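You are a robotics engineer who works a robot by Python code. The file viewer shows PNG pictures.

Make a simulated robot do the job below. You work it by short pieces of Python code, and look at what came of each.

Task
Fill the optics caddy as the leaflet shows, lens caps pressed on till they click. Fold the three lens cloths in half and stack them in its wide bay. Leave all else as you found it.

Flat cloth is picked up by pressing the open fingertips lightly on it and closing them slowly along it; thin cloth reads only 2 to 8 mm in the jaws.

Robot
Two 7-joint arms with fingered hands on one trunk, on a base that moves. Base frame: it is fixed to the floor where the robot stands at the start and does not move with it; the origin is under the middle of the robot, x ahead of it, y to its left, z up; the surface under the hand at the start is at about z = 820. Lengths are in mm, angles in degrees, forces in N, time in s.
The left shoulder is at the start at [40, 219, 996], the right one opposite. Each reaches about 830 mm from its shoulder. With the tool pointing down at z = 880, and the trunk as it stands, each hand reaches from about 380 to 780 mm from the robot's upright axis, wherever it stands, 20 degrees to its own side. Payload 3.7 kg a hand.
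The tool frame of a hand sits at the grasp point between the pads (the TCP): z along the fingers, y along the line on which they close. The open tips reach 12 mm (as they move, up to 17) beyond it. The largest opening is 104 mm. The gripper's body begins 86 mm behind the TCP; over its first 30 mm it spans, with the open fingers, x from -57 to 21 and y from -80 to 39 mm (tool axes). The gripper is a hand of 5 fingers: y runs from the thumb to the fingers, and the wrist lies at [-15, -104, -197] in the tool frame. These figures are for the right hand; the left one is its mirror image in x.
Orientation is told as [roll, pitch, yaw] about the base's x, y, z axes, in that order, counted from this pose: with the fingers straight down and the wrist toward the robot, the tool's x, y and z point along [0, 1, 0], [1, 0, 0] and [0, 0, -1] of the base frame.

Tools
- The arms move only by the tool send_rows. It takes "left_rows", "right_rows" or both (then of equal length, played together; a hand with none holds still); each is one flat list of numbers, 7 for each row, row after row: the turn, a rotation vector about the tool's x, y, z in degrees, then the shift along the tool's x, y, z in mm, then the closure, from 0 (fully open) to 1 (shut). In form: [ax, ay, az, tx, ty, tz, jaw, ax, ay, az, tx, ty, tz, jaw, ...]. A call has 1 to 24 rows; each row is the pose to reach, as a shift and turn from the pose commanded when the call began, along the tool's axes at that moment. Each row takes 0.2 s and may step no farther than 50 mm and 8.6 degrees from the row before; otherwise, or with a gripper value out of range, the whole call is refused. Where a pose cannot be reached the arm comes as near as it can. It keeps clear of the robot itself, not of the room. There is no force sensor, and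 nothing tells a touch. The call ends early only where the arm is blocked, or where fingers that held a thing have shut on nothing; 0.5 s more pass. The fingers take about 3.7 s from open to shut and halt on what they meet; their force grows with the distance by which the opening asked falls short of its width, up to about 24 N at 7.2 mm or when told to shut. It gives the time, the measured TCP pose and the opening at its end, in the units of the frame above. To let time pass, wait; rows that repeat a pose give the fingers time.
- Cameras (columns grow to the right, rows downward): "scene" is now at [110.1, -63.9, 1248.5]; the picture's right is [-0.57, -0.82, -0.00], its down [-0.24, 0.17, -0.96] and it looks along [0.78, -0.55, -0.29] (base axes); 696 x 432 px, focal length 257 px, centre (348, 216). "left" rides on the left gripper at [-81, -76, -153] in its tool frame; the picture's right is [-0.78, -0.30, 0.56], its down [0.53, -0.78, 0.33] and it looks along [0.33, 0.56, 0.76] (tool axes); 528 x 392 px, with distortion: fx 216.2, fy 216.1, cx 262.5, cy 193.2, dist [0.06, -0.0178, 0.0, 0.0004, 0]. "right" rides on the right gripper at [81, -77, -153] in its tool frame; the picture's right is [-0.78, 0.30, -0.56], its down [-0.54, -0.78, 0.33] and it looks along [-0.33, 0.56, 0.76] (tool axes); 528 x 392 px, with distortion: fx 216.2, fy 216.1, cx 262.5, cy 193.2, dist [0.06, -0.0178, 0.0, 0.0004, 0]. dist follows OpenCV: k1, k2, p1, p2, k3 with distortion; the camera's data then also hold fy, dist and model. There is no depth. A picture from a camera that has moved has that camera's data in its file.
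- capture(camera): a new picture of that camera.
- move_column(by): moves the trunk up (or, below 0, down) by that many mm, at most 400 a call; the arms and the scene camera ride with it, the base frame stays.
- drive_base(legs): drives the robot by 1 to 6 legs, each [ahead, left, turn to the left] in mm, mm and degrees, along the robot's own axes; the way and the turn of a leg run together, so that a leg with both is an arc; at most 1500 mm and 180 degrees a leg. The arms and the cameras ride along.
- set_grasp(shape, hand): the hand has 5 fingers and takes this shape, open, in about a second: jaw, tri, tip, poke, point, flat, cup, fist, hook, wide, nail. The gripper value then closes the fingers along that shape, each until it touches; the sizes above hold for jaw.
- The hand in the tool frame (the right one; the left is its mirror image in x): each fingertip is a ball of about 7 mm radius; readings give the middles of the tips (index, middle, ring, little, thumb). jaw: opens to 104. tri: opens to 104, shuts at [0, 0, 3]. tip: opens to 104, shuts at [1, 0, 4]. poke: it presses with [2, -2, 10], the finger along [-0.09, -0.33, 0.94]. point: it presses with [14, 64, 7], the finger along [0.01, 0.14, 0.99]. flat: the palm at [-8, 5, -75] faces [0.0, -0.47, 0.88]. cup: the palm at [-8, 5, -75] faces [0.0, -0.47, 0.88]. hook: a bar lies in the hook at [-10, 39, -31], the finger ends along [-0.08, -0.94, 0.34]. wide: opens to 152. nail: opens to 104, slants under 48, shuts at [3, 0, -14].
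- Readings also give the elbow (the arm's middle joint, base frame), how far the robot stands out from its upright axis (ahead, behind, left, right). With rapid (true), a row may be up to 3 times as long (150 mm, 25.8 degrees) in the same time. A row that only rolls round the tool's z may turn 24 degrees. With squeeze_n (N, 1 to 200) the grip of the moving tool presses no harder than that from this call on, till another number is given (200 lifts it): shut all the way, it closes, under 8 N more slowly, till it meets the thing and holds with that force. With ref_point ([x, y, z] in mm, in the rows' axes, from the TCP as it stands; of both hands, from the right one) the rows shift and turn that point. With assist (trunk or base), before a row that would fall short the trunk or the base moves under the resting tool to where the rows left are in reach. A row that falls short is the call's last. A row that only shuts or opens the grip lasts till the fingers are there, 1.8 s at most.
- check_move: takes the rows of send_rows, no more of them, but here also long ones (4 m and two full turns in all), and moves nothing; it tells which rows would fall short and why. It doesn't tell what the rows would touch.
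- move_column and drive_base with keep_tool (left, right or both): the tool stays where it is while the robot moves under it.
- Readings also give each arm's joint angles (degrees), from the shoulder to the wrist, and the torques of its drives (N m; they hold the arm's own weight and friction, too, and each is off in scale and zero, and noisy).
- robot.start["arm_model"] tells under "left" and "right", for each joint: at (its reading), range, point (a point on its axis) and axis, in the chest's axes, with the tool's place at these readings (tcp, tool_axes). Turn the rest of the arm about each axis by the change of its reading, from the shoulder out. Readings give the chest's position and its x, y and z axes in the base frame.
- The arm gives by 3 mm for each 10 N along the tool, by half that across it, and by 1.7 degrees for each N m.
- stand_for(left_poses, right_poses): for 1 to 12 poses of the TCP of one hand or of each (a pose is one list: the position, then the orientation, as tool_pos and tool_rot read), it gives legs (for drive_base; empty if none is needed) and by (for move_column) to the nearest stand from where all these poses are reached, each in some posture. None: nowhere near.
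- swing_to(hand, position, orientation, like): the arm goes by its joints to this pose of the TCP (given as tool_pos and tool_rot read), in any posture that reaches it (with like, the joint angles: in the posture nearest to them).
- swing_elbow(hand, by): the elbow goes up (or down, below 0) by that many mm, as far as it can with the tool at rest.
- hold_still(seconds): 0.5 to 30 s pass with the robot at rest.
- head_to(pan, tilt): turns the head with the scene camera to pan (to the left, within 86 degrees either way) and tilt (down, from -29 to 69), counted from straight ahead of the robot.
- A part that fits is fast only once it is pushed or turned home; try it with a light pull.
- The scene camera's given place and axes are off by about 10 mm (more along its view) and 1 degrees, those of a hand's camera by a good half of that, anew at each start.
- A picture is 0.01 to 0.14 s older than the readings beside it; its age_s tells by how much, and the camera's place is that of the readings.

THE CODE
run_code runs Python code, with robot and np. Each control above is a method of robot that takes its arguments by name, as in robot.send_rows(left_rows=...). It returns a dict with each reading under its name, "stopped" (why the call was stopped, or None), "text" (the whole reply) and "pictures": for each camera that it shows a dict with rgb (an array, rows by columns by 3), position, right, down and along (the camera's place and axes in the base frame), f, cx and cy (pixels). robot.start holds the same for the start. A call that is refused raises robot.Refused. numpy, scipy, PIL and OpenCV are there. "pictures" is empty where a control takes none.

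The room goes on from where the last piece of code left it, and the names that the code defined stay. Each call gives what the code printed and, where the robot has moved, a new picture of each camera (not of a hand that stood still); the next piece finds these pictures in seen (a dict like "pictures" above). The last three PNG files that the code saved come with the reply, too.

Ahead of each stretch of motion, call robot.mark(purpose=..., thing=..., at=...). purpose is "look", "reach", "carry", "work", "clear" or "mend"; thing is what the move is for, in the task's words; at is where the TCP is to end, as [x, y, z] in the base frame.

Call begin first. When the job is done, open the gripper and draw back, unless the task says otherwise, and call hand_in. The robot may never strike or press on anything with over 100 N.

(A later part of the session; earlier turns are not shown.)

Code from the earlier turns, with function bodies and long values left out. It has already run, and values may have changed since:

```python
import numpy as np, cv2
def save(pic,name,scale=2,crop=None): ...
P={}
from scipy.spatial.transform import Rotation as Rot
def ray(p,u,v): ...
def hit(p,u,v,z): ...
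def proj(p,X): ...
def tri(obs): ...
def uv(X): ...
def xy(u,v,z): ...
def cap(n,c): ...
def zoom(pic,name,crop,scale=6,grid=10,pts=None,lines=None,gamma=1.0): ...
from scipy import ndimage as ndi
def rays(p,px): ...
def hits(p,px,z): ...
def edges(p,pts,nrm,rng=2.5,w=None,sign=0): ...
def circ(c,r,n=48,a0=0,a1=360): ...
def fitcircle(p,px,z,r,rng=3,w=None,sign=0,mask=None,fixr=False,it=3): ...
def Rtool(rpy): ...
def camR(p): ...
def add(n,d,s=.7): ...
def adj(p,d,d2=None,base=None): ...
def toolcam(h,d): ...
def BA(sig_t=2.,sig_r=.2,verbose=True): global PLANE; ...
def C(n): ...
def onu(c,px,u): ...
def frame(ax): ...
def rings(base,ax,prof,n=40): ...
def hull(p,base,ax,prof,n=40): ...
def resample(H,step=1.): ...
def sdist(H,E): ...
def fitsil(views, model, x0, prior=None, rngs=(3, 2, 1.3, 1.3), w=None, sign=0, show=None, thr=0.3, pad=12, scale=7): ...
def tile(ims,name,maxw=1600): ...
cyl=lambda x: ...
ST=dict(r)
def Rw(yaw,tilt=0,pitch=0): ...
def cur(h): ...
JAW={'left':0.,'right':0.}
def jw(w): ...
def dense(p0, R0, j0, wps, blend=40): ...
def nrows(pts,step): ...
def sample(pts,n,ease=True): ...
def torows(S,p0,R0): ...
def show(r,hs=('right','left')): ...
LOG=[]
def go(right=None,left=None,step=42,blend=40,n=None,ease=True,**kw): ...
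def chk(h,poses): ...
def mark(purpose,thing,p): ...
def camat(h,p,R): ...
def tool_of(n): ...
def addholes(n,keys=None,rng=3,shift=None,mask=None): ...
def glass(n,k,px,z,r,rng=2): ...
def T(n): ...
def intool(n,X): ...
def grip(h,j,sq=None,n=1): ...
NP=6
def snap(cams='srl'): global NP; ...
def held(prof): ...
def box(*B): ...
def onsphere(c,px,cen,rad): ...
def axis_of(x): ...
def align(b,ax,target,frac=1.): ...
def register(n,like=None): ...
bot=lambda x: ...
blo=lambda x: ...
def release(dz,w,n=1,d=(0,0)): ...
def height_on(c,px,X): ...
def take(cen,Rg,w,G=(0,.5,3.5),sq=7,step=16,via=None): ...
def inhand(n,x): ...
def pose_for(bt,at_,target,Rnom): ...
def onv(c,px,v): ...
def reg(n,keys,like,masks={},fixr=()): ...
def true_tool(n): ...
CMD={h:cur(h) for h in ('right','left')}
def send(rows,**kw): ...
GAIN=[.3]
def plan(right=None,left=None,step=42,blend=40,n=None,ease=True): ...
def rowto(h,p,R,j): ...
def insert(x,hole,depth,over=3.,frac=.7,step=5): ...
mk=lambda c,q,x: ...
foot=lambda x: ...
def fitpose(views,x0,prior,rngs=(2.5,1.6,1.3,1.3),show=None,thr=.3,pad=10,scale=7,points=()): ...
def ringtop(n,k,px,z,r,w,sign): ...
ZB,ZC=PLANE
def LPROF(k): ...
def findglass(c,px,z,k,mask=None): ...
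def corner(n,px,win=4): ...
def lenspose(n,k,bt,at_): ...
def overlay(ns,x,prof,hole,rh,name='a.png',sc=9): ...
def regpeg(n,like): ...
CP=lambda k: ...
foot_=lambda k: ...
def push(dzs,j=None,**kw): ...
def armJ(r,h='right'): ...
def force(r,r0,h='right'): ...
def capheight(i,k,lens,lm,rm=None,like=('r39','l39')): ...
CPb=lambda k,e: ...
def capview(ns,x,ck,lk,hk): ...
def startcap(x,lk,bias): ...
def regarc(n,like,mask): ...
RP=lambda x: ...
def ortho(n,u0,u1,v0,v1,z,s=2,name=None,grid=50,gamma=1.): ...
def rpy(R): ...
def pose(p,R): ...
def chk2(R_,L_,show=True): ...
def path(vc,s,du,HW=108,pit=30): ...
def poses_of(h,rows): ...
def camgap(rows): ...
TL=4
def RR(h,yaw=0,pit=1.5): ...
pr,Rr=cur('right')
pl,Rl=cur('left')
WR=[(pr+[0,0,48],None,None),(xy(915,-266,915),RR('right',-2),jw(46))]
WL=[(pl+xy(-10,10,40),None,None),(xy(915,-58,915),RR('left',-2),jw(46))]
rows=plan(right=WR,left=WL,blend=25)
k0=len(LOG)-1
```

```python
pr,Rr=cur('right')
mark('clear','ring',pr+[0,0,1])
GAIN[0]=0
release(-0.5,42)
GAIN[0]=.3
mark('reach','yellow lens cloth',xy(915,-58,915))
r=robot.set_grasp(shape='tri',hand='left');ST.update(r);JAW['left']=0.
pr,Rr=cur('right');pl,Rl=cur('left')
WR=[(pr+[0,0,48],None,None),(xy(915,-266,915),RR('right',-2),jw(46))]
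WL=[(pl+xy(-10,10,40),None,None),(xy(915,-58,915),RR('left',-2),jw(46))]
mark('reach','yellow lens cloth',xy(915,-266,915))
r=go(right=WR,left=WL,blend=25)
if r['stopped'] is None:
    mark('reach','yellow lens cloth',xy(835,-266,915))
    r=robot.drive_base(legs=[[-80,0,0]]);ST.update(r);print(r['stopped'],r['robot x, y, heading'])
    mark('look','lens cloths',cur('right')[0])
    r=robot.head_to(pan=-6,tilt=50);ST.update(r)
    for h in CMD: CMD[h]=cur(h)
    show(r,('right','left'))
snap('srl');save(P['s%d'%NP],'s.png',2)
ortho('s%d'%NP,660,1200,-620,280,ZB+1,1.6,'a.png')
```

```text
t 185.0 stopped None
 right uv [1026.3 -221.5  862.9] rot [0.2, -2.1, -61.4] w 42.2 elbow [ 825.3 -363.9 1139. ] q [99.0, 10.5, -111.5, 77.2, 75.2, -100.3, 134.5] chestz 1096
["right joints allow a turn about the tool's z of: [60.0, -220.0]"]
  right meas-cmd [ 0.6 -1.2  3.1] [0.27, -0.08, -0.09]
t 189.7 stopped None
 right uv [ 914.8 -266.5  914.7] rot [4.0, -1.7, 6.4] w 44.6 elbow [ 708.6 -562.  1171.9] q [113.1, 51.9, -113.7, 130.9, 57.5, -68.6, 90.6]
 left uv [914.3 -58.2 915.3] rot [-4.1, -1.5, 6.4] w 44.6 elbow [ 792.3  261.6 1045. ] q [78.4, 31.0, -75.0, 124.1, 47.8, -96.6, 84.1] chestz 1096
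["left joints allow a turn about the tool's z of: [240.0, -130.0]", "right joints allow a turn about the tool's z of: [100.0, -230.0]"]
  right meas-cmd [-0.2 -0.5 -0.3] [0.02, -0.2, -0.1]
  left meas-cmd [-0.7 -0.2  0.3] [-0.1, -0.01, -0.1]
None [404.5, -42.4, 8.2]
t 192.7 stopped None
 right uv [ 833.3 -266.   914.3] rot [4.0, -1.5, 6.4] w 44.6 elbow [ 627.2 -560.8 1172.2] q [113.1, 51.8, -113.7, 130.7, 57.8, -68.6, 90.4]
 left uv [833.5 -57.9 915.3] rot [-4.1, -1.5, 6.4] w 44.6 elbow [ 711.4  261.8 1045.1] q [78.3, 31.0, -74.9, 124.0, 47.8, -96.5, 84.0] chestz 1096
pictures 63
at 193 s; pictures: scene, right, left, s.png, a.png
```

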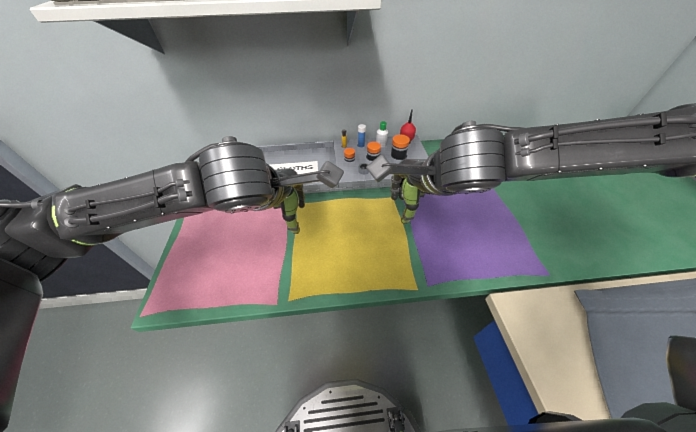

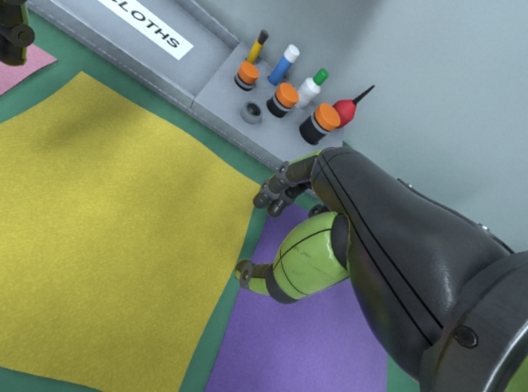

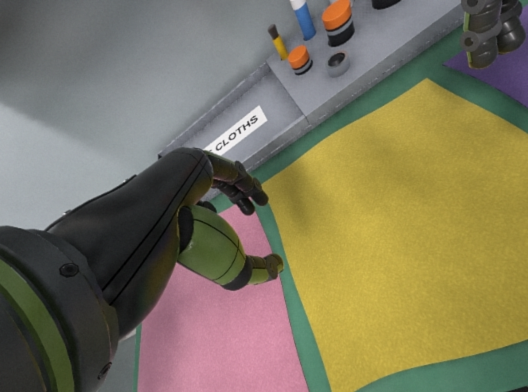

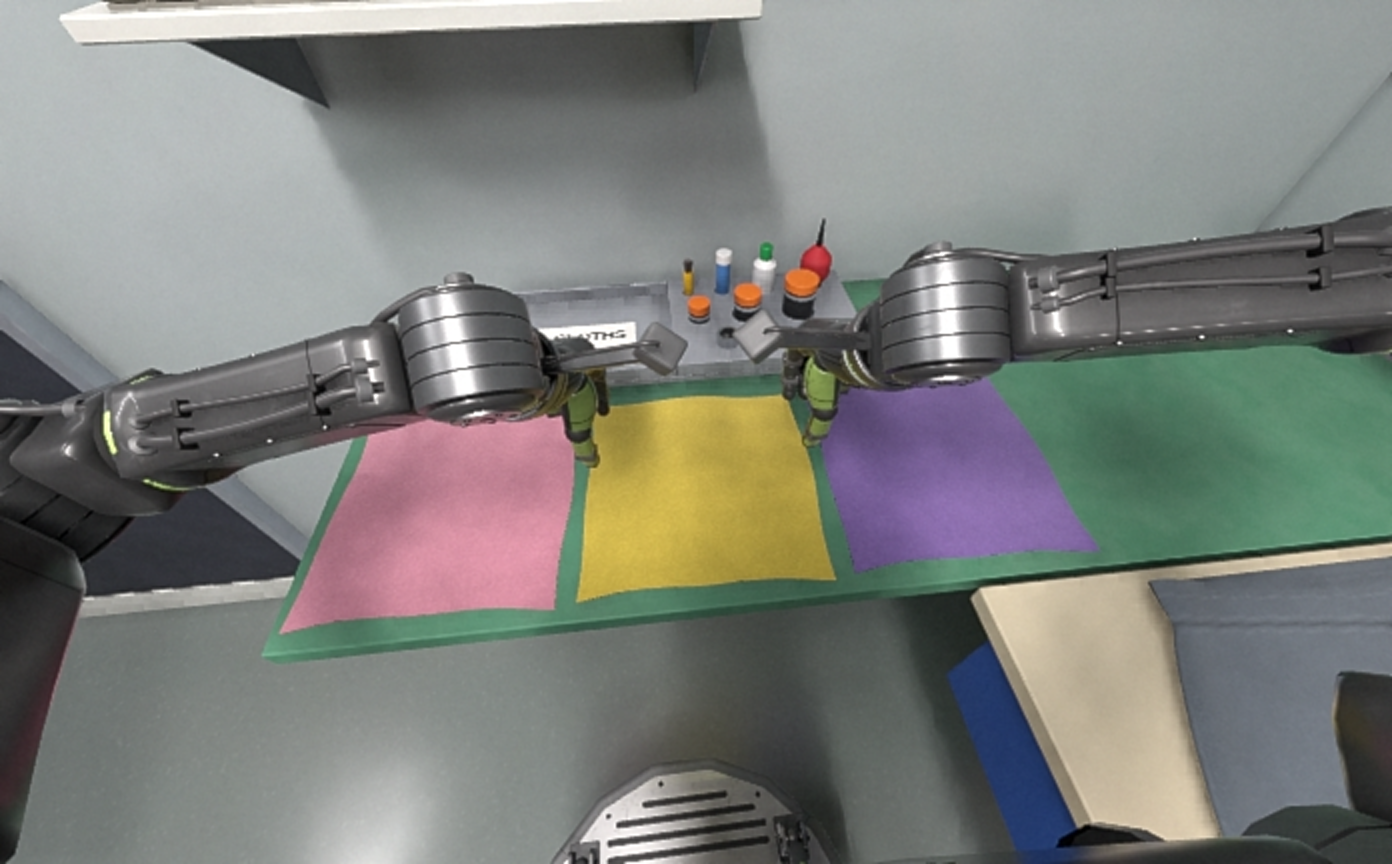

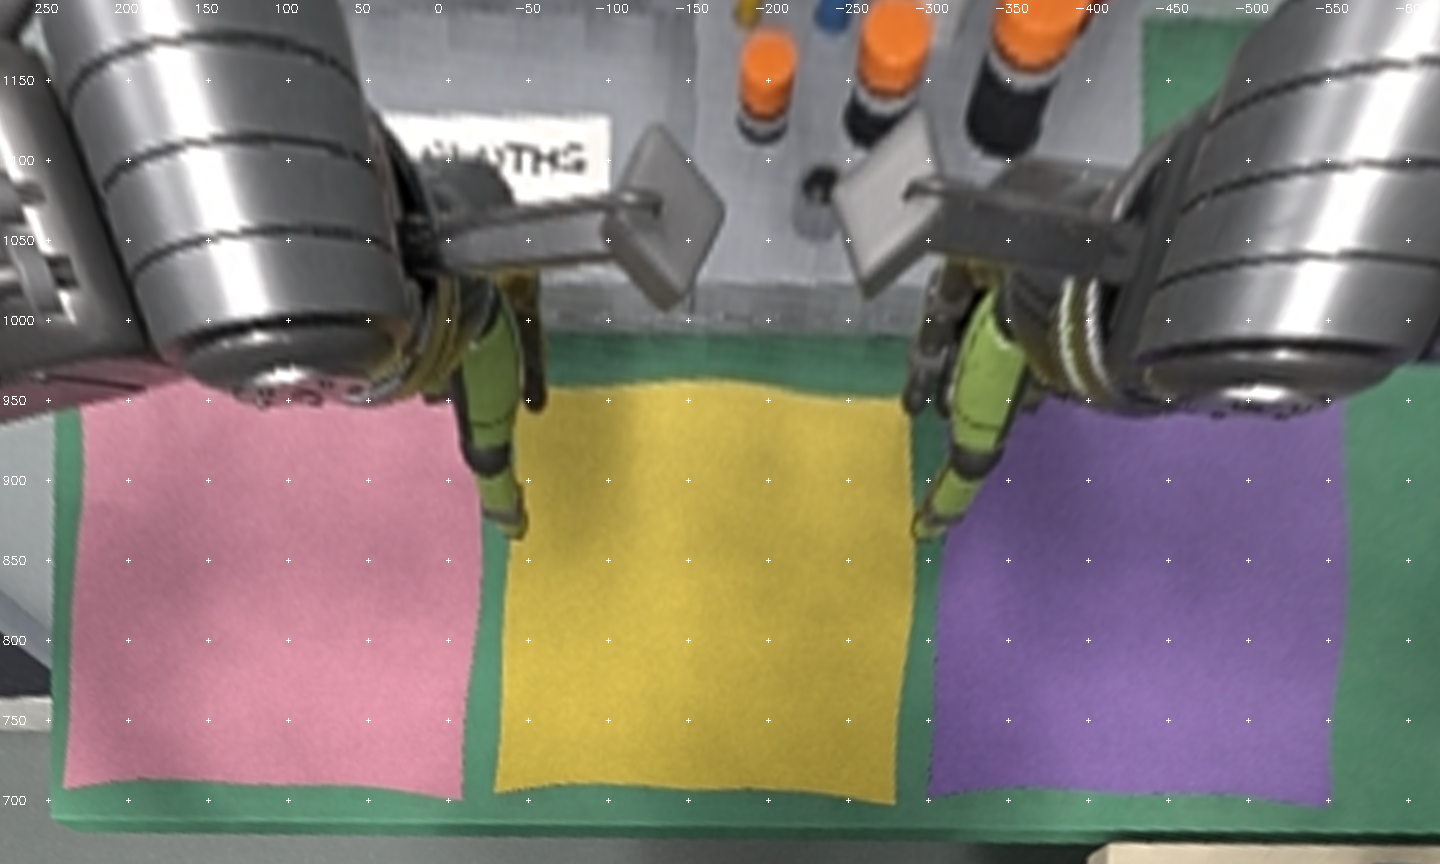

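```python
def cmask(a,col):
    hsv=cv2.cvtColor(a,cv2.COLOR_RGB2HSV).astype(int);H,S=hsv[...,0],hsv[...,1]
    if col=='yellow': m=(H>18)&(H<36)&(S>110)
    if col=='pink': m=((H>158)|(H<3))&(S>45)
    if col=='purple': m=(H>115)&(H<150)&(S>70)
    m=ndi.binary_opening(m,iterations=2);l,n=ndi.label(m)
    if n==0: return m
    return l==np.argmax(np.bincount(l.ravel())[1:])+1
def edges(n,col,vs,us,z=ZB+1.5,box=(660,1200,-620,280)):
    a=ortho(n,*box,z,2,grid=0);m=cmask(a,col);u0,u1,v0,v1=box
    o=[]
    for v in vs:
        c=np.nonzero(m[:,int((v1-v)*2)])[0];o.append((v,u1-c.max()/2,u1-c.min()/2) if len(c) else (v,None,None))
    print(n,col,'v:near,far',o)
    o=[]
    for u in us:
        c=np.nonzero(m[int((u1-u)*2)])[0];o.append((u,v1-c.max()/2,v1-c.min()/2) if len(c) else (u,None,None))
    print(n,col,'u:right,left',o)
for n in('s63','r63','l63','s61'): edges(n,'yellow',(-55,-110,-160,-210,-265),(800,830,860))
for n in('s63','s61','r63'): edges(n,'purple',(-325,-380,-430,-480,-535),(800,830,860))
for n in('s63','s61','l63'): edges(n,'pink',(210,160,108,55,5),(800,830,860))
tile([ortho('r63',660,1200,-420,60,ZB+1,1.4),ortho('l63',660,1200,-420,60,ZB+1,1.4)],'a.png')
```

```text
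s63 yellow v:near,far [(-55, np.float64(709.0), np.float64(949.0)), (-110, np.float64(710.5), np.float64(957.0)), (-160, np.float64(707.5), np.float64(959.5)), (-210, np.float64(707.0), np.float64(954.5)), (-265, np.float64(700.0), np.float64(948.0))]
s63 yellow u:right,left [(800, np.float64(-286.0), np.float64(-35.5)), (830, np.float64(-289.5), np.float64(-37.0)), (860, np.float64(-292.0), np.float64(-42.0))]
r63 yellow v:near,far [(-55, np.float64(834.5), np.float64(955.5)), (-110, np.float64(764.0), np.float64(956.5)), (-160, np.float64(708.0), np.float64(959.0)), (-210, np.float64(707.5), np.float64(952.5)), (-265, np.float64(713.0), np.float64(947.5))]
r63 yellow u:right,left [(800, np.float64(-283.5), np.float64(-82.0)), (830, np.float64(-289.0), np.float64(-58.5)), (860, np.float64(-287.5), np.float64(-38.0))]
l63 yellow v:near,far [(-55, np.float64(709.0), np.float64(954.0)), (-110, np.float64(710.0), np.float64(955.0)), (-160, np.float64(707.0), np.float64(957.5)), (-210, np.float64(742.0), np.float64(951.5)), (-265, np.float64(803.5), np.float64(946.0))]
l63 yellow u:right,left [(800, np.float64(-261.5), np.float64(-35.0)), (830, np.float64(-288.0), np.float64(-37.0)), (860, np.float64(-289.0), np.float64(-40.5))]
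s61 yellow v:near,far [(-55, np.float64(771.5), np.float64(955.5)), (-110, np.float64(736.5), np.float64(956.0)), (-160, np.float64(705.5), np.float64(960.5)), (-210, np.float64(706.0), np.float64(953.5)), (-265, np.float64(699.5), np.float64(948.5))]
s61 yellow u:right,left [(800, np.float64(-286.0), np.float64(-35.0)), (830, np.float64(-289.5), np.float64(-37.0)), (860, np.float64(-289.5), np.float64(-40.5))]
s63 purple v:near,far [(-325, np.float64(707.0), np.float64(879.0)), (-380, np.float64(709.5), np.float64(947.5)), (-430, np.float64(706.0), np.float64(942.0)), (-480, np.float64(706.5), np.float64(942.5)), (-535, np.float64(699.5), np.float64(939.0))]
s63 purple u:right,left [(800, np.float64(-556.0), np.float64(-306.5)), (830, np.float64(-558.0), np.float64(-308.5)), (860, np.float64(-559.0), np.float64(-312.0))]
s61 purple v:near,far [(-325, np.float64(706.0), np.float64(950.5)), (-380, np.float64(708.0), np.float64(952.5)), (-430, np.float64(704.5), np.float64(955.5)), (-480, np.float64(704.5), np.float64(949.0)), (-535, np.float64(895.0), np.float64(945.0))]
s61 purple u:right,left [(800, np.float64(-516.0), np.float64(-306.0)), (830, np.float64(-521.5), np.float64(-308.0)), (860, np.float64(-526.5), np.float64(-311.5))]
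r63 purple v:near,far [(-325, np.float64(722.5), np.float64(808.5)), (-380, np.float64(732.0), np.float64(816.0)), (-430, np.float64(740.5), np.float64(848.5)), (-480, np.float64(749.5), np.float64(873.5)), (-535, np.float64(759.5), np.float64(824.5))]
r63 purple u:right,left [(800, np.float64(-551.0), np.float64(-302.5)), (830, np.float64(-531.5), np.float64(-401.5)), (860, np.float64(-501.0), np.float64(-446.0))]
s63 pink v:near,far [(210, np.float64(712.0), np.float64(977.5)), (160, np.float64(713.5), np.float64(967.0)), (108, np.float64(710.5), np.float64(957.0)), (55, np.float64(710.0), np.float64(960.0)), (5, np.float64(703.0), np.float64(950.0))]
s63 pink u:right,left [(800, np.float64(-15.5), np.float64(234.5)), (830, np.float64(-19.0), np.float64(232.5)), (860, np.float64(-20.0), np.float64(230.0))]
s61 pink v:near,far [(210, np.float64(941.0), np.float64(957.5)), (160, np.float64(909.0), np.float64(960.5)), (108, np.float64(876.0), np.float64(963.0)), (55, np.float64(842.0), np.float64(956.0)), (5, np.float64(810.0), np.float64(951.5))]
s61 pink u:right,left [(800, np.float64(-16.5), np.float64(-10.5)), (830, np.float64(-20.0), np.float64(36.5)), (860, np.float64(-20.5), np.float64(83.5))]
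l63 pink v:near,far [(210, np.float64(768.5), np.float64(871.0)), (160, np.float64(756.0), np.float64(906.0)), (108, np.float64(743.5), np.float64(880.5)), (55, np.float64(731.0), np.float64(835.0)), (5, np.float64(719.5), np.float64(821.0))]
l63 pink u:right,left [(800, np.float64(-16.0), np.float64(231.0)), (830, np.float64(28.5), np.float64(229.5)), (860, np.float64(85.0), np.float64(231.0))]
at 193 s; pictures: a.png
```

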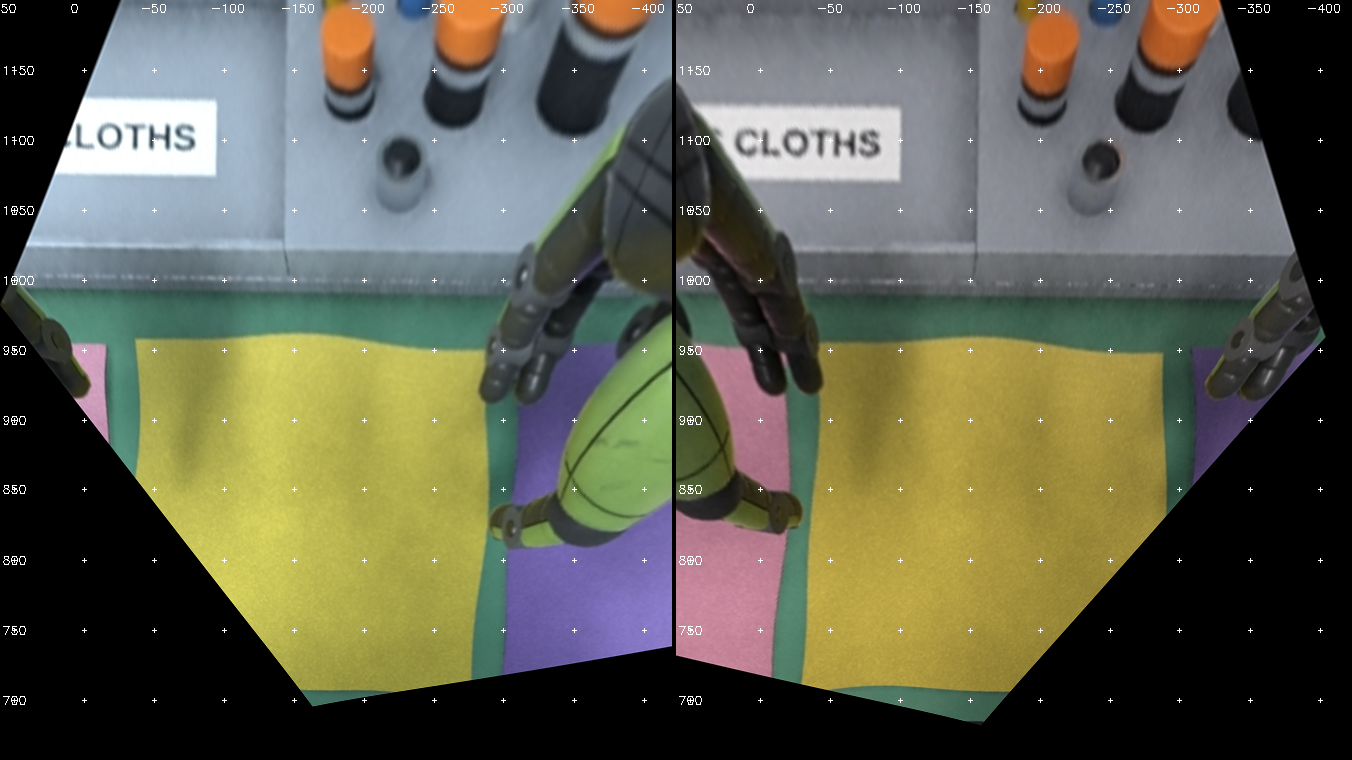

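```python
gR=xy(825,-267,828.5);gL=xy(832,-59,828.5)
mark('reach','yellow lens cloth',gR)
def down(gR,gL,RRt,RLt,pre=None,step=36):
    WR=(pre[0] if pre else [])+[(gR+[0,0,10],RRt,jw(46))];WL=(pre[1] if pre else [])+[(gL+[0,0,10],RLt,jw(46))]
    rows=plan(right=WR,left=WL,step=step,blend=40)
    for h,g,R in(('right',gR,RRt),('left',gL,RLt)):
        rows[h]=np.vstack([rows[h]]+[rowto(h,g+[0,0,d],R,jw(46)) for d in(4,0)])
    return rows
k0=len(LOG)-1
GAIN[0]=0
r=send(down(gR,gL,RR('right',-2),RR('left',-2)))
for h in('right','left'): print(h,force(LOG[-1],LOG[k0],h),r[h+'_fingertips'])
snap('srl')
tile([zoom(P['r%d'%NP],None,(150,130,350,330),3),zoom(P['l%d'%NP],None,(178,130,378,330),3)],'a.png')
```

```text
t 194.3 stopped None
 right uv [ 824.3 -266.5  832.3] rot [4.0, -1.4, 6.5] w 44.9 elbow [ 643.5 -557.2 1128. ] q [100.9, 50.5, -118.7, 130.3, 40.6, -65.9, 98.6]
 left uv [832.  -59.4 833.6] rot [-4.3, -1.5, 6.4] w 46.2 elbow [695.8 265.1 998. ] q [68.8, 31.8, -81.8, 122.2, 35.0, -89.5, 85.5] chestz 1096
["left joints allow a turn about the tool's z of: [240.0, -90.0]", "right joints allow a turn about the tool's z of: [90.0, -50.0]"]
  right meas-cmd [-0.7  0.5  3.8] [-0.01, 0.1, 0.0]
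  left meas-cmd [-0.  -0.4  5.1] [-0.3, -0.03, -0.11]
right [2.2 1.  2.2] [[9.3, 28.2, 4.4], [-8.4, 30.4, 3.7], [-24.8, -6.9, -55.5], [-37.4, -8.1, -61.0], [-0.7, -30.8, 2.4]]
left [ 1.  -0.2  6.8] [[-9.4, 30.4, 3.5], [8.9, 29.7, 3.6], [25.3, -7.3, -55.6], [37.5, -7.6, -62.2], [-0.5, -31.1, 3.8]]
pictures 64
at 194 s; pictures: scene, right, left, a.png
```

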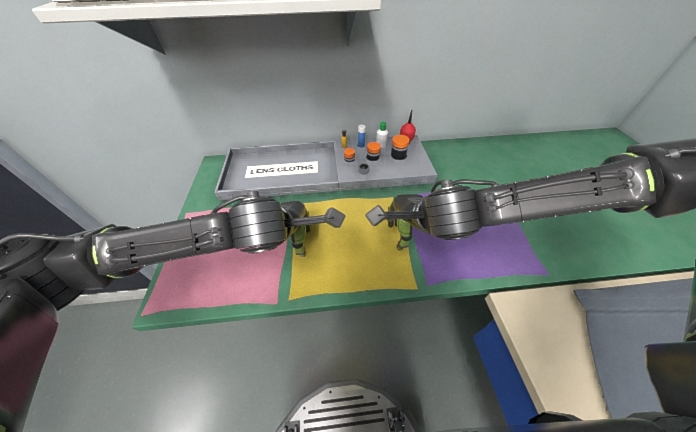

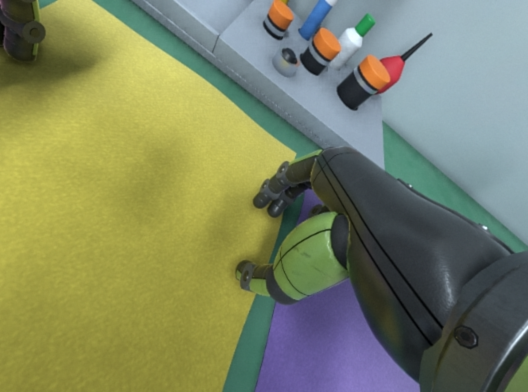

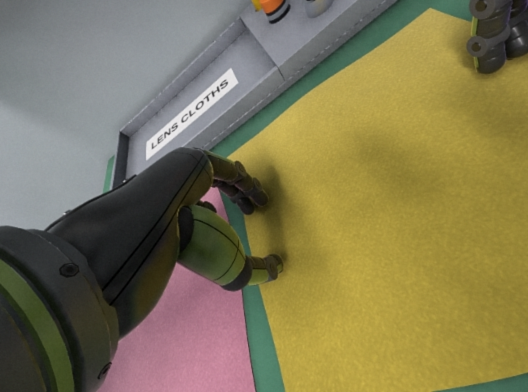

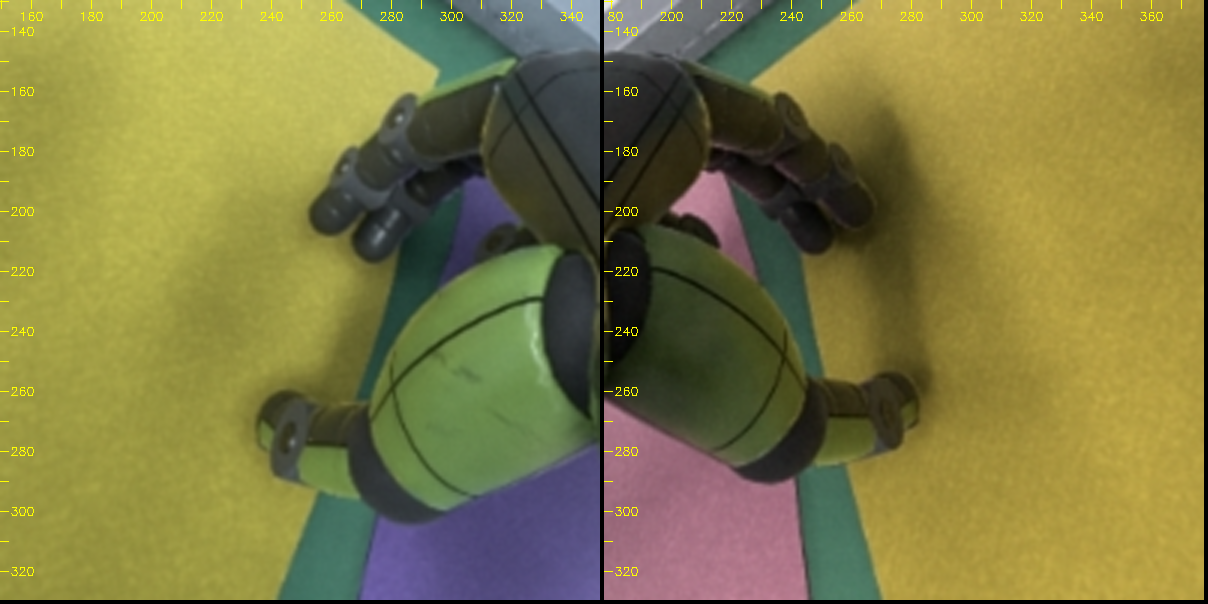

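```python
mark('work','yellow lens cloth',gR)
z=np.array([[0,0,0,0,0,0,1.]]*2)
r=send({'right':z,'left':z},squeeze_n=200)
for h in('right','left'): print(h,force(LOG[-1],LOG[k0],h),r[h+'_fingertips'])
snap('srl')
tile([zoom(P['r%d'%NP],None,(150,130,350,330),3),zoom(P['l%d'%NP],None,(178,130,378,330),3)],'a.png')
ortho('s%d'%NP,660,1200,-620,280,ZB+1,1.6,'b.png');edges('s%d'%NP,'yellow',(-55,-110,-160,-210,-265),(800,830,860))
```

```text
t 198.2 stopped None
 right uv [ 823.6 -267.1  831.3] rot [4.0, -1.4, 6.5] w 0.0 elbow [ 642.7 -557.1 1128. ] q [100.8, 50.6, -118.8, 130.5, 40.3, -66.1, 98.7]
 left uv [831.6 -59.2 830.3] rot [-4.2, -1.6, 6.5] w 0.7 elbow [695.1 266.1 997. ] q [68.5, 31.9, -82.1, 122.3, 34.3, -89.4, 85.7] chestz 1096
["left joints allow a turn about the tool's z of: [240.0, -90.0]", "right joints allow a turn about the tool's z of: [90.0, -50.0]"]
  right meas-cmd [-1.4 -0.1  2.8] [-0.01, 0.1, 0.0]
  left meas-cmd [-0.4 -0.2  1.8] [-0.19, -0.12, -0.01]
right [0.1 0.6 0.9] [[8.7, -0.4, 3.4], [-8.5, -4.2, 2.4], [-24.5, -7.1, -62.5], [-35.8, -7.8, -68.4], [-0.1, -4.1, 2.8]]
left [ 1.6 -1.   0.8] [[-7.4, -4.4, 1.8], [10.4, -2.1, -0.2], [24.8, -5.4, -65.2], [36.8, -5.0, -69.0], [1.4, -5.7, -0.2]]
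pictures 65
s65 yellow v:near,far [(-55, np.float64(726.5), np.float64(871.0)), (-110, np.float64(723.0), np.float64(953.0)), (-160, np.float64(717.5), np.float64(956.5)), (-210, np.float64(714.0), np.float64(950.0)), (-265, np.float64(703.5), np.float64(944.5))]
s65 yellow u:right,left [(800, np.float64(-283.5), np.float64(-33.0)), (830, np.float64(-274.0), np.float64(-39.0)), (860, np.float64(-267.0), np.float64(-21.5))]
at 198 s; pictures: scene, right, left, a.png, b.png
```

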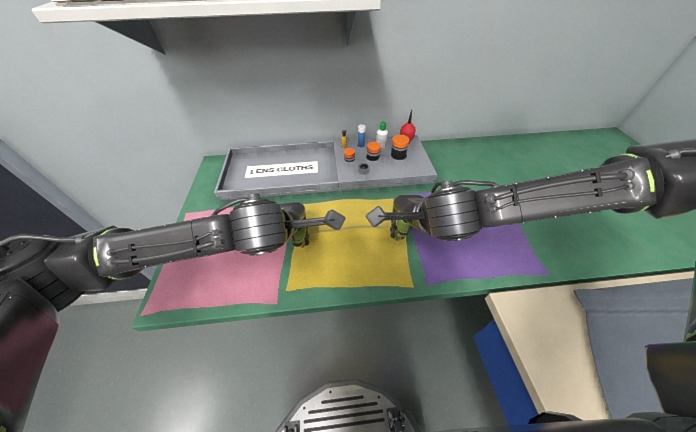

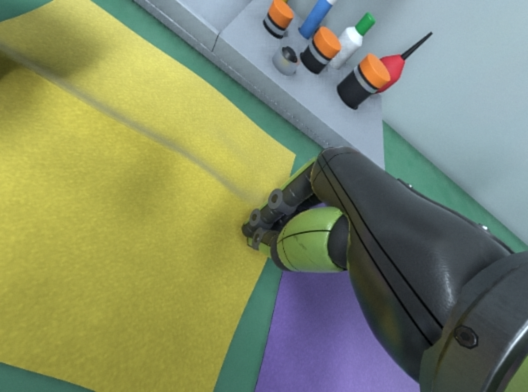

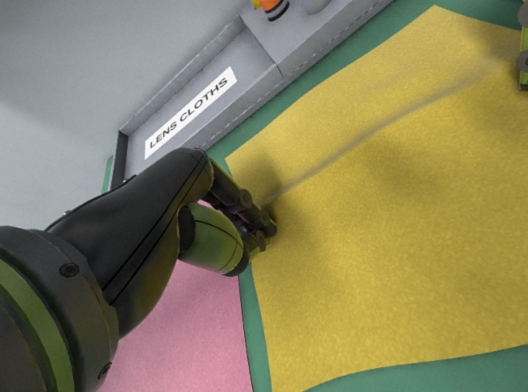

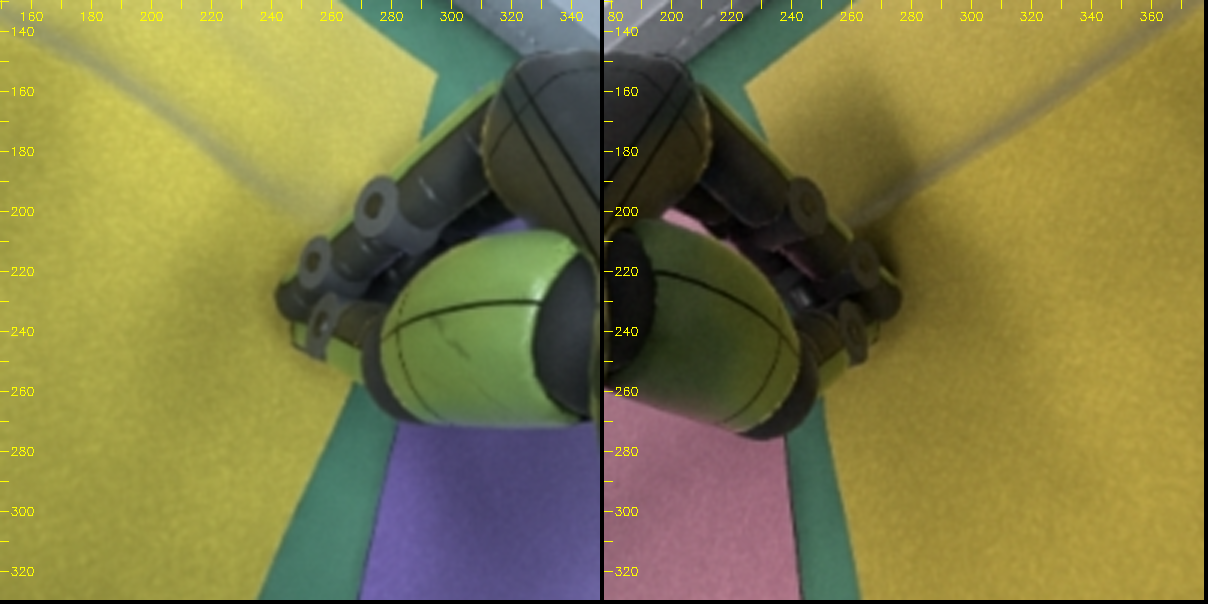

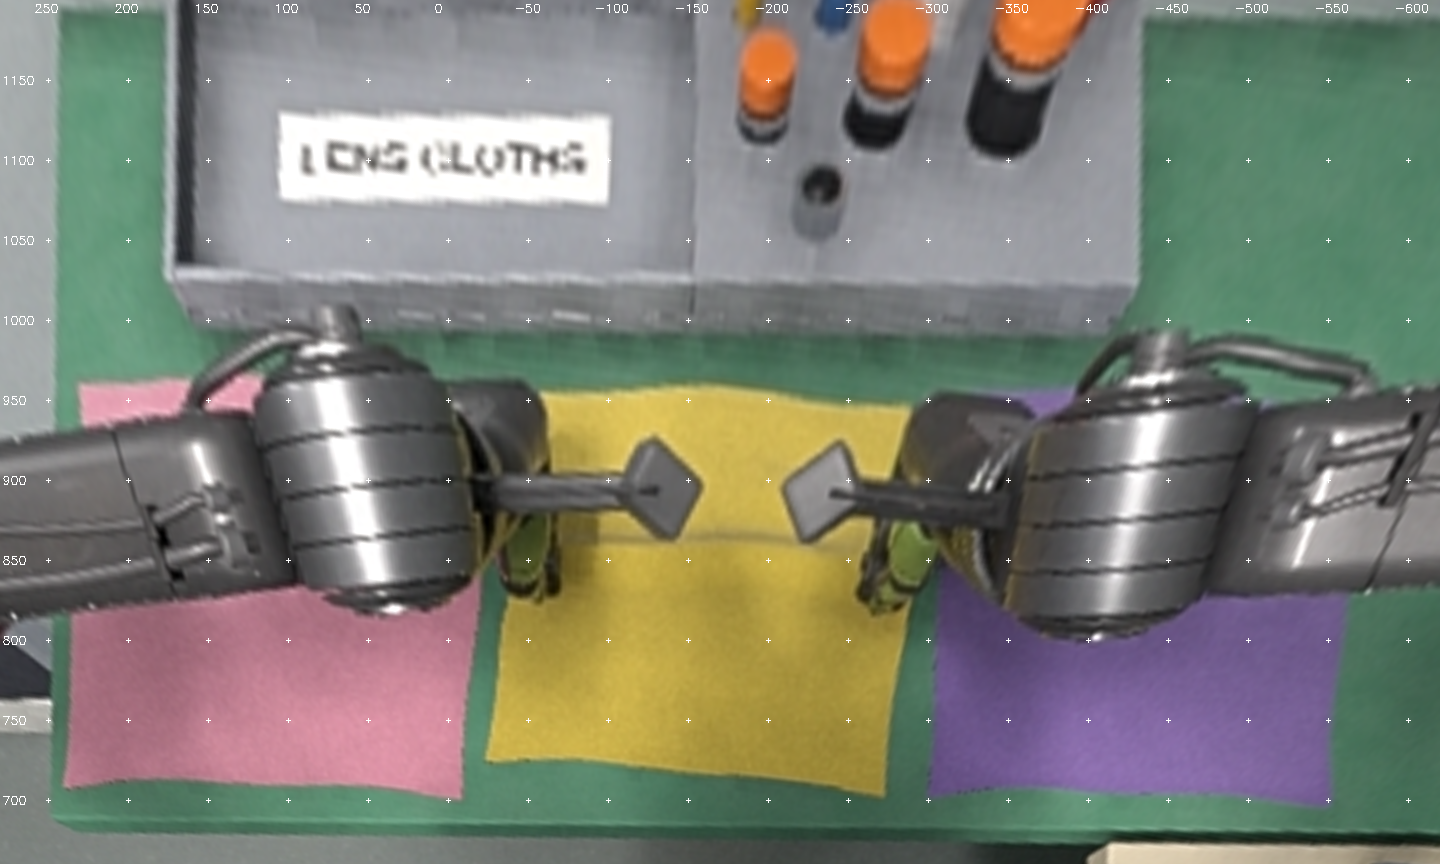

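```python
tile([ortho('r65',690,990,-320,0,ZB+1,2.2),ortho('l65',690,990,-320,0,ZB+1,2.2)],'a.png')
tile([ortho('r64',690,990,-320,0,ZB+1,2.2),ortho('l64',690,990,-320,0,ZB+1,2.2)],'b.png')
tile([zoom(P['r65'],None,(215,195,295,275),8,gamma=.6),zoom(P['l65'],None,(230,190,310,270),8,gamma=.6)],'c.png')
for n in('r64','r65','l64','l65'): edges(n,'yellow',(-55,-110,-160,-210,-265),(760,900))
```

```text
r64 yellow v:near,far [(-55, np.float64(861.5), np.float64(940.5)), (-110, np.float64(790.5), np.float64(952.5)), (-160, np.float64(727.0), np.float64(956.5)), (-210, np.float64(714.0), np.float64(950.0)), (-265, np.float64(722.5), np.float64(945.0))]
r64 yellow u:right,left [(760, np.float64(-278.5), np.float64(-134.0)), (900, np.float64(-266.5), np.float64(-54.5))]
r65 yellow v:near,far [(-55, np.float64(869.0), np.float64(932.0)), (-110, np.float64(791.0), np.float64(950.0)), (-160, np.float64(727.0), np.float64(953.0)), (-210, np.float64(714.0), np.float64(947.0)), (-265, np.float64(721.5), np.float64(940.5))]
r65 yellow u:right,left [(760, np.float64(-274.0), np.float64(-134.5)), (900, np.float64(-284.5), np.float64(-43.5))]
l64 yellow v:near,far [(-55, np.float64(722.5), np.float64(952.0)), (-110, np.float64(710.5), np.float64(953.5)), (-160, np.float64(714.0), np.float64(956.5)), (-210, np.float64(770.5), np.float64(951.0)), (-265, np.float64(832.5), np.float64(945.5))]
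l64 yellow u:right,left [(760, np.float64(-201.0), np.float64(-34.5)), (900, np.float64(-290.0), np.float64(67.5))]
l65 yellow v:near,far [(-55, np.float64(726.5), np.float64(949.0)), (-110, np.float64(723.0), np.float64(950.0)), (-160, np.float64(716.5), np.float64(953.0)), (-210, np.float64(771.5), np.float64(947.0)), (-265, np.float64(835.5), np.float64(941.5))]
l65 yellow u:right,left [(760, np.float64(-199.5), np.float64(-30.0)), (900, np.float64(-286.0), np.float64(67.0))]
at 198 s; pictures: a.png, b.png, c.png
```

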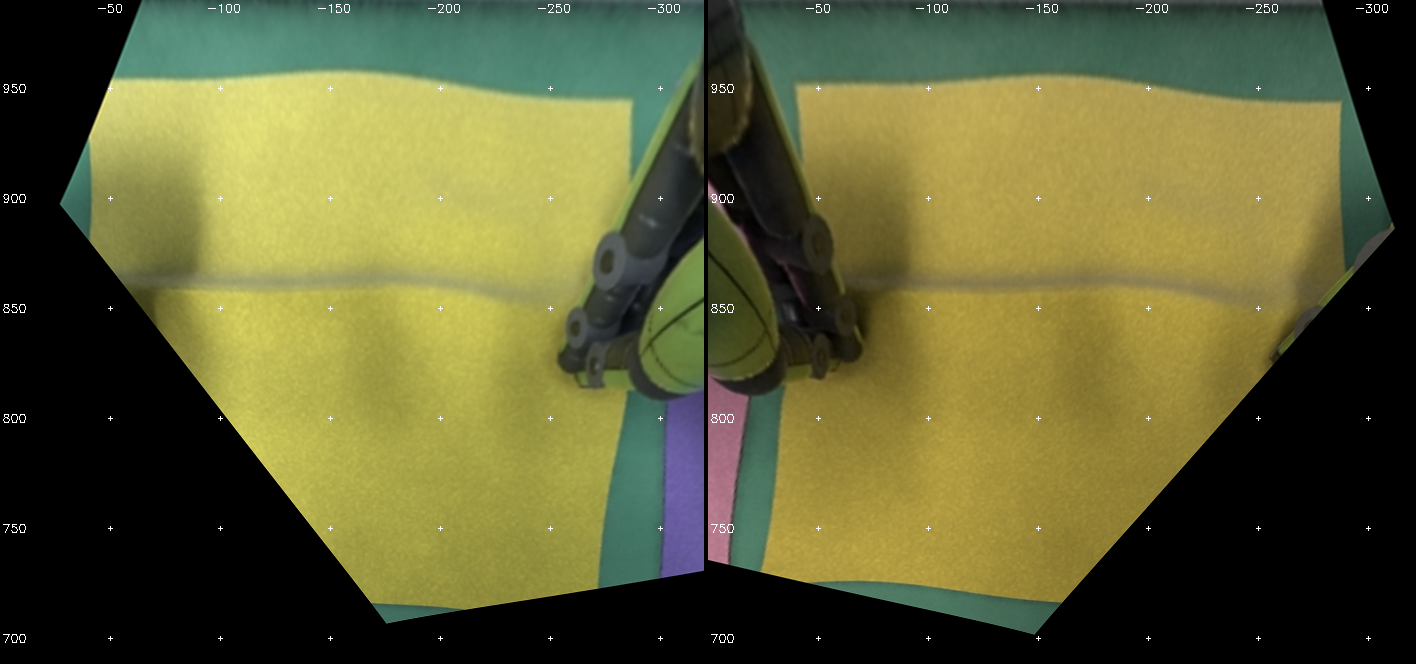

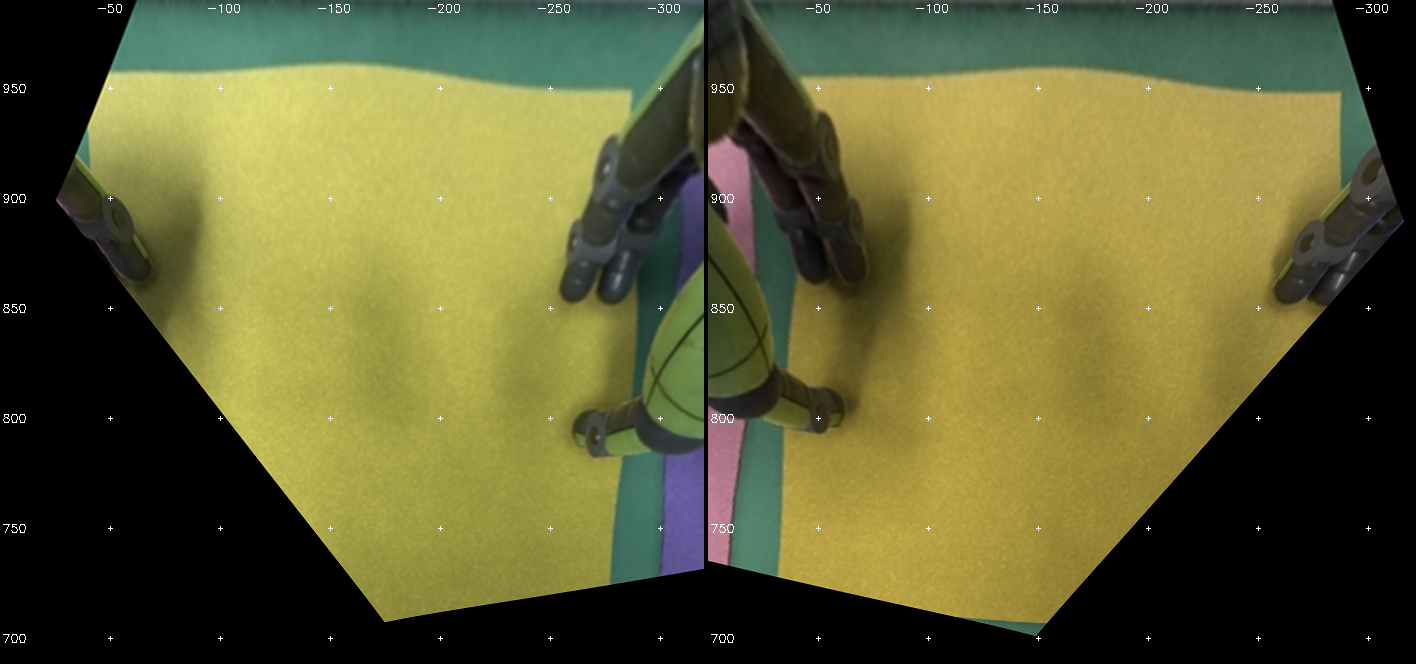

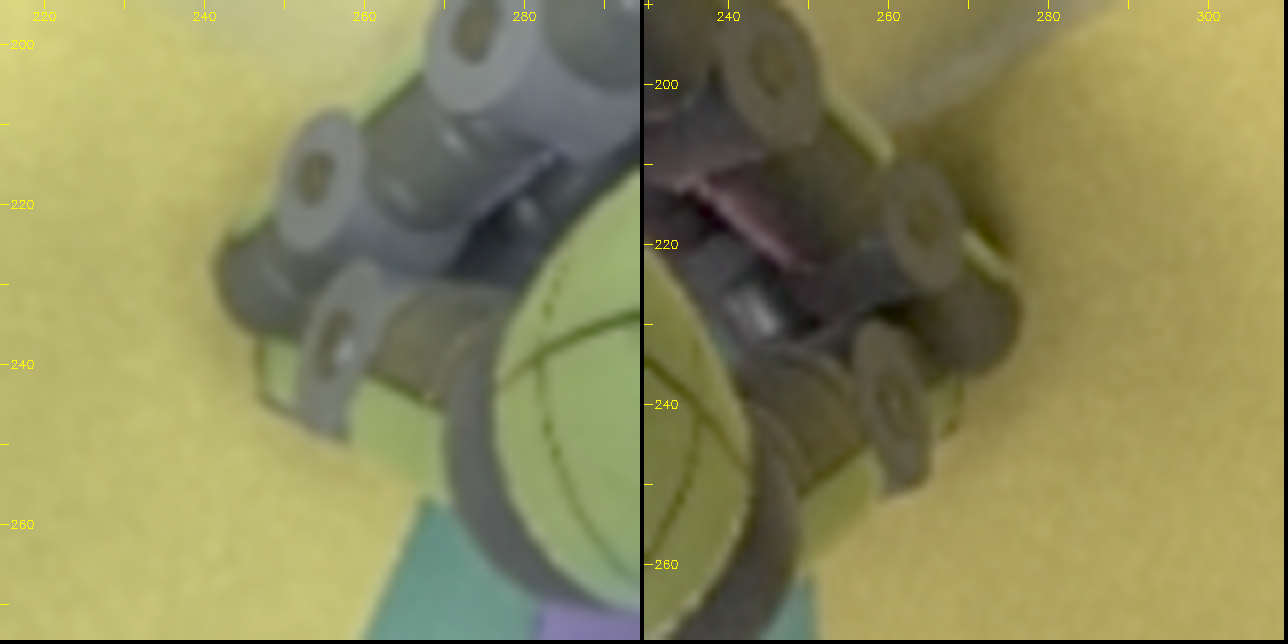

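```python
HW=101;TL=3
def RR(h,yaw=0,pit=.7): return Rw(yaw,TL if h=='right' else -TL,pit)
mark('mend','yellow lens cloth',xy(824,-262,868))
GAIN[0]=.3
r=go(right=[(xy(824,-262,868),RR('right',-2),1.)],left=[(xy(836,-60,868),RR('left',-2),1.)],n=3)
try:
    r=robot.set_grasp(shape='jaw',hand='both');ST.update(r)
except robot.Refused as e:
    print(e)
    for h in('right','left'): r=robot.set_grasp(shape='jaw',hand=h);ST.update(r)
JAW['right']=JAW['left']=0.
show(r,('right','left'));print(r['right_fingertips'],r['left_fingertips'])
snap('srl')
tile([ortho('r%d'%NP,690,990,-320,0,ZB+1,2.2),ortho('l%d'%NP,690,990,-320,0,ZB+1,2.2)],'a.png')
for c in'srl': edges(c+str(NP),'yellow',(-60,-110,-160,-210,-262),(760,830,900))
```

```text
t 199.3 stopped None
 right uv [ 823.8 -261.3  868. ] rot [3.2, -0.6, 6.4] w 0.0 elbow [ 642.4 -554.  1152. ] q [107.1, 49.7, -116.7, 131.5, 49.5, -68.5, 96.0]
 left uv [836.  -59.5 868.6] rot [-3.1, -0.6, 6.5] w 1.3 elbow [ 707.2  259.2 1021.1] q [73.8, 30.6, -79.2, 122.2, 41.8, -93.4, 84.3] chestz 1096
["left joints allow a turn about the tool's z of: [240.0, -90.0]", "right joints allow a turn about the tool's z of: [90.0, -50.0]"]
  right meas-cmd [-0.2  0.7  0. ] [0.19, 0.12, -0.1]
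  left meas-cmd [-0.   0.5  0.6] [-0.11, 0.09, -0.0]
no such shape or hand
t 201.2 stopped None
 right uv [ 824.1 -261.9  868. ] rot [3.2, -0.6, 6.4] w 104.0 elbow [ 641.1 -554.1 1151.9] q [107.1, 49.8, -116.7, 131.5, 49.4, -68.4, 95.9]
 left uv [835.6 -59.9 868.3] rot [-3.1, -0.6, 6.5] w 96.4 elbow [ 707.2  259.2 1021.1] q [73.8, 30.6, -79.2, 122.2, 41.7, -93.4, 84.4] chestz 1096
[[5.9, 58.8, 3.5], [-11.4, 59.2, 3.9], [-27.9, 60.3, 0.0], [-43.5, 54.0, -17.3], [0.8, -59.6, 0.9]] [[-6.7, 54.5, 4.0], [10.6, 52.9, 5.5], [28.1, 48.4, 2.2], [41.5, 48.1, -14.2], [-0.1, -57.6, 1.7]]
pictures 66
s66 yellow v:near,far [(-60, np.float64(727.0), np.float64(943.5)), (-110, np.float64(722.5), np.float64(950.5)), (-160, np.float64(717.0), np.float64(940.5)), (-210, np.float64(714.0), np.float64(939.5)), (-262, np.float64(704.5), np.float64(938.0))]
s66 yellow u:right,left [(760, np.float64(-276.0), np.float64(-30.5)), (830, np.float64(-279.5), np.float64(-56.0)), (900, np.float64(-288.0), np.float64(-57.0))]
r66 yellow v:near,far [(-60, np.float64(835.0), np.float64(951.5)), (-110, np.float64(770.0), np.float64(952.0)), (-160, np.float64(717.5), np.float64(954.5)), (-210, np.float64(714.0), np.float64(948.0)), (-262, np.float64(713.0), np.float64(941.5))]
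r66 yellow u:right,left [(760, np.float64(-271.5), np.float64(-117.5)), (830, np.float64(-288.5), np.float64(-64.0)), (900, np.float64(-284.5), np.float64(-42.5))]
l66 yellow v:near,far [(-60, np.float64(726.5), np.float64(950.0)), (-110, np.float64(722.5), np.float64(951.0)), (-160, np.float64(716.5), np.float64(954.0)), (-210, np.float64(761.0), np.float64(948.0)), (-262, np.float64(820.5), np.float64(941.5))]
l66 yellow u:right,left [(760, np.float64(-209.0), np.float64(-30.0)), (830, np.float64(-270.5), np.float64(-39.0)), (900, np.float64(-286.0), np.float64(-44.5))]
at 201 s; pictures: scene, right, left, a.png
```

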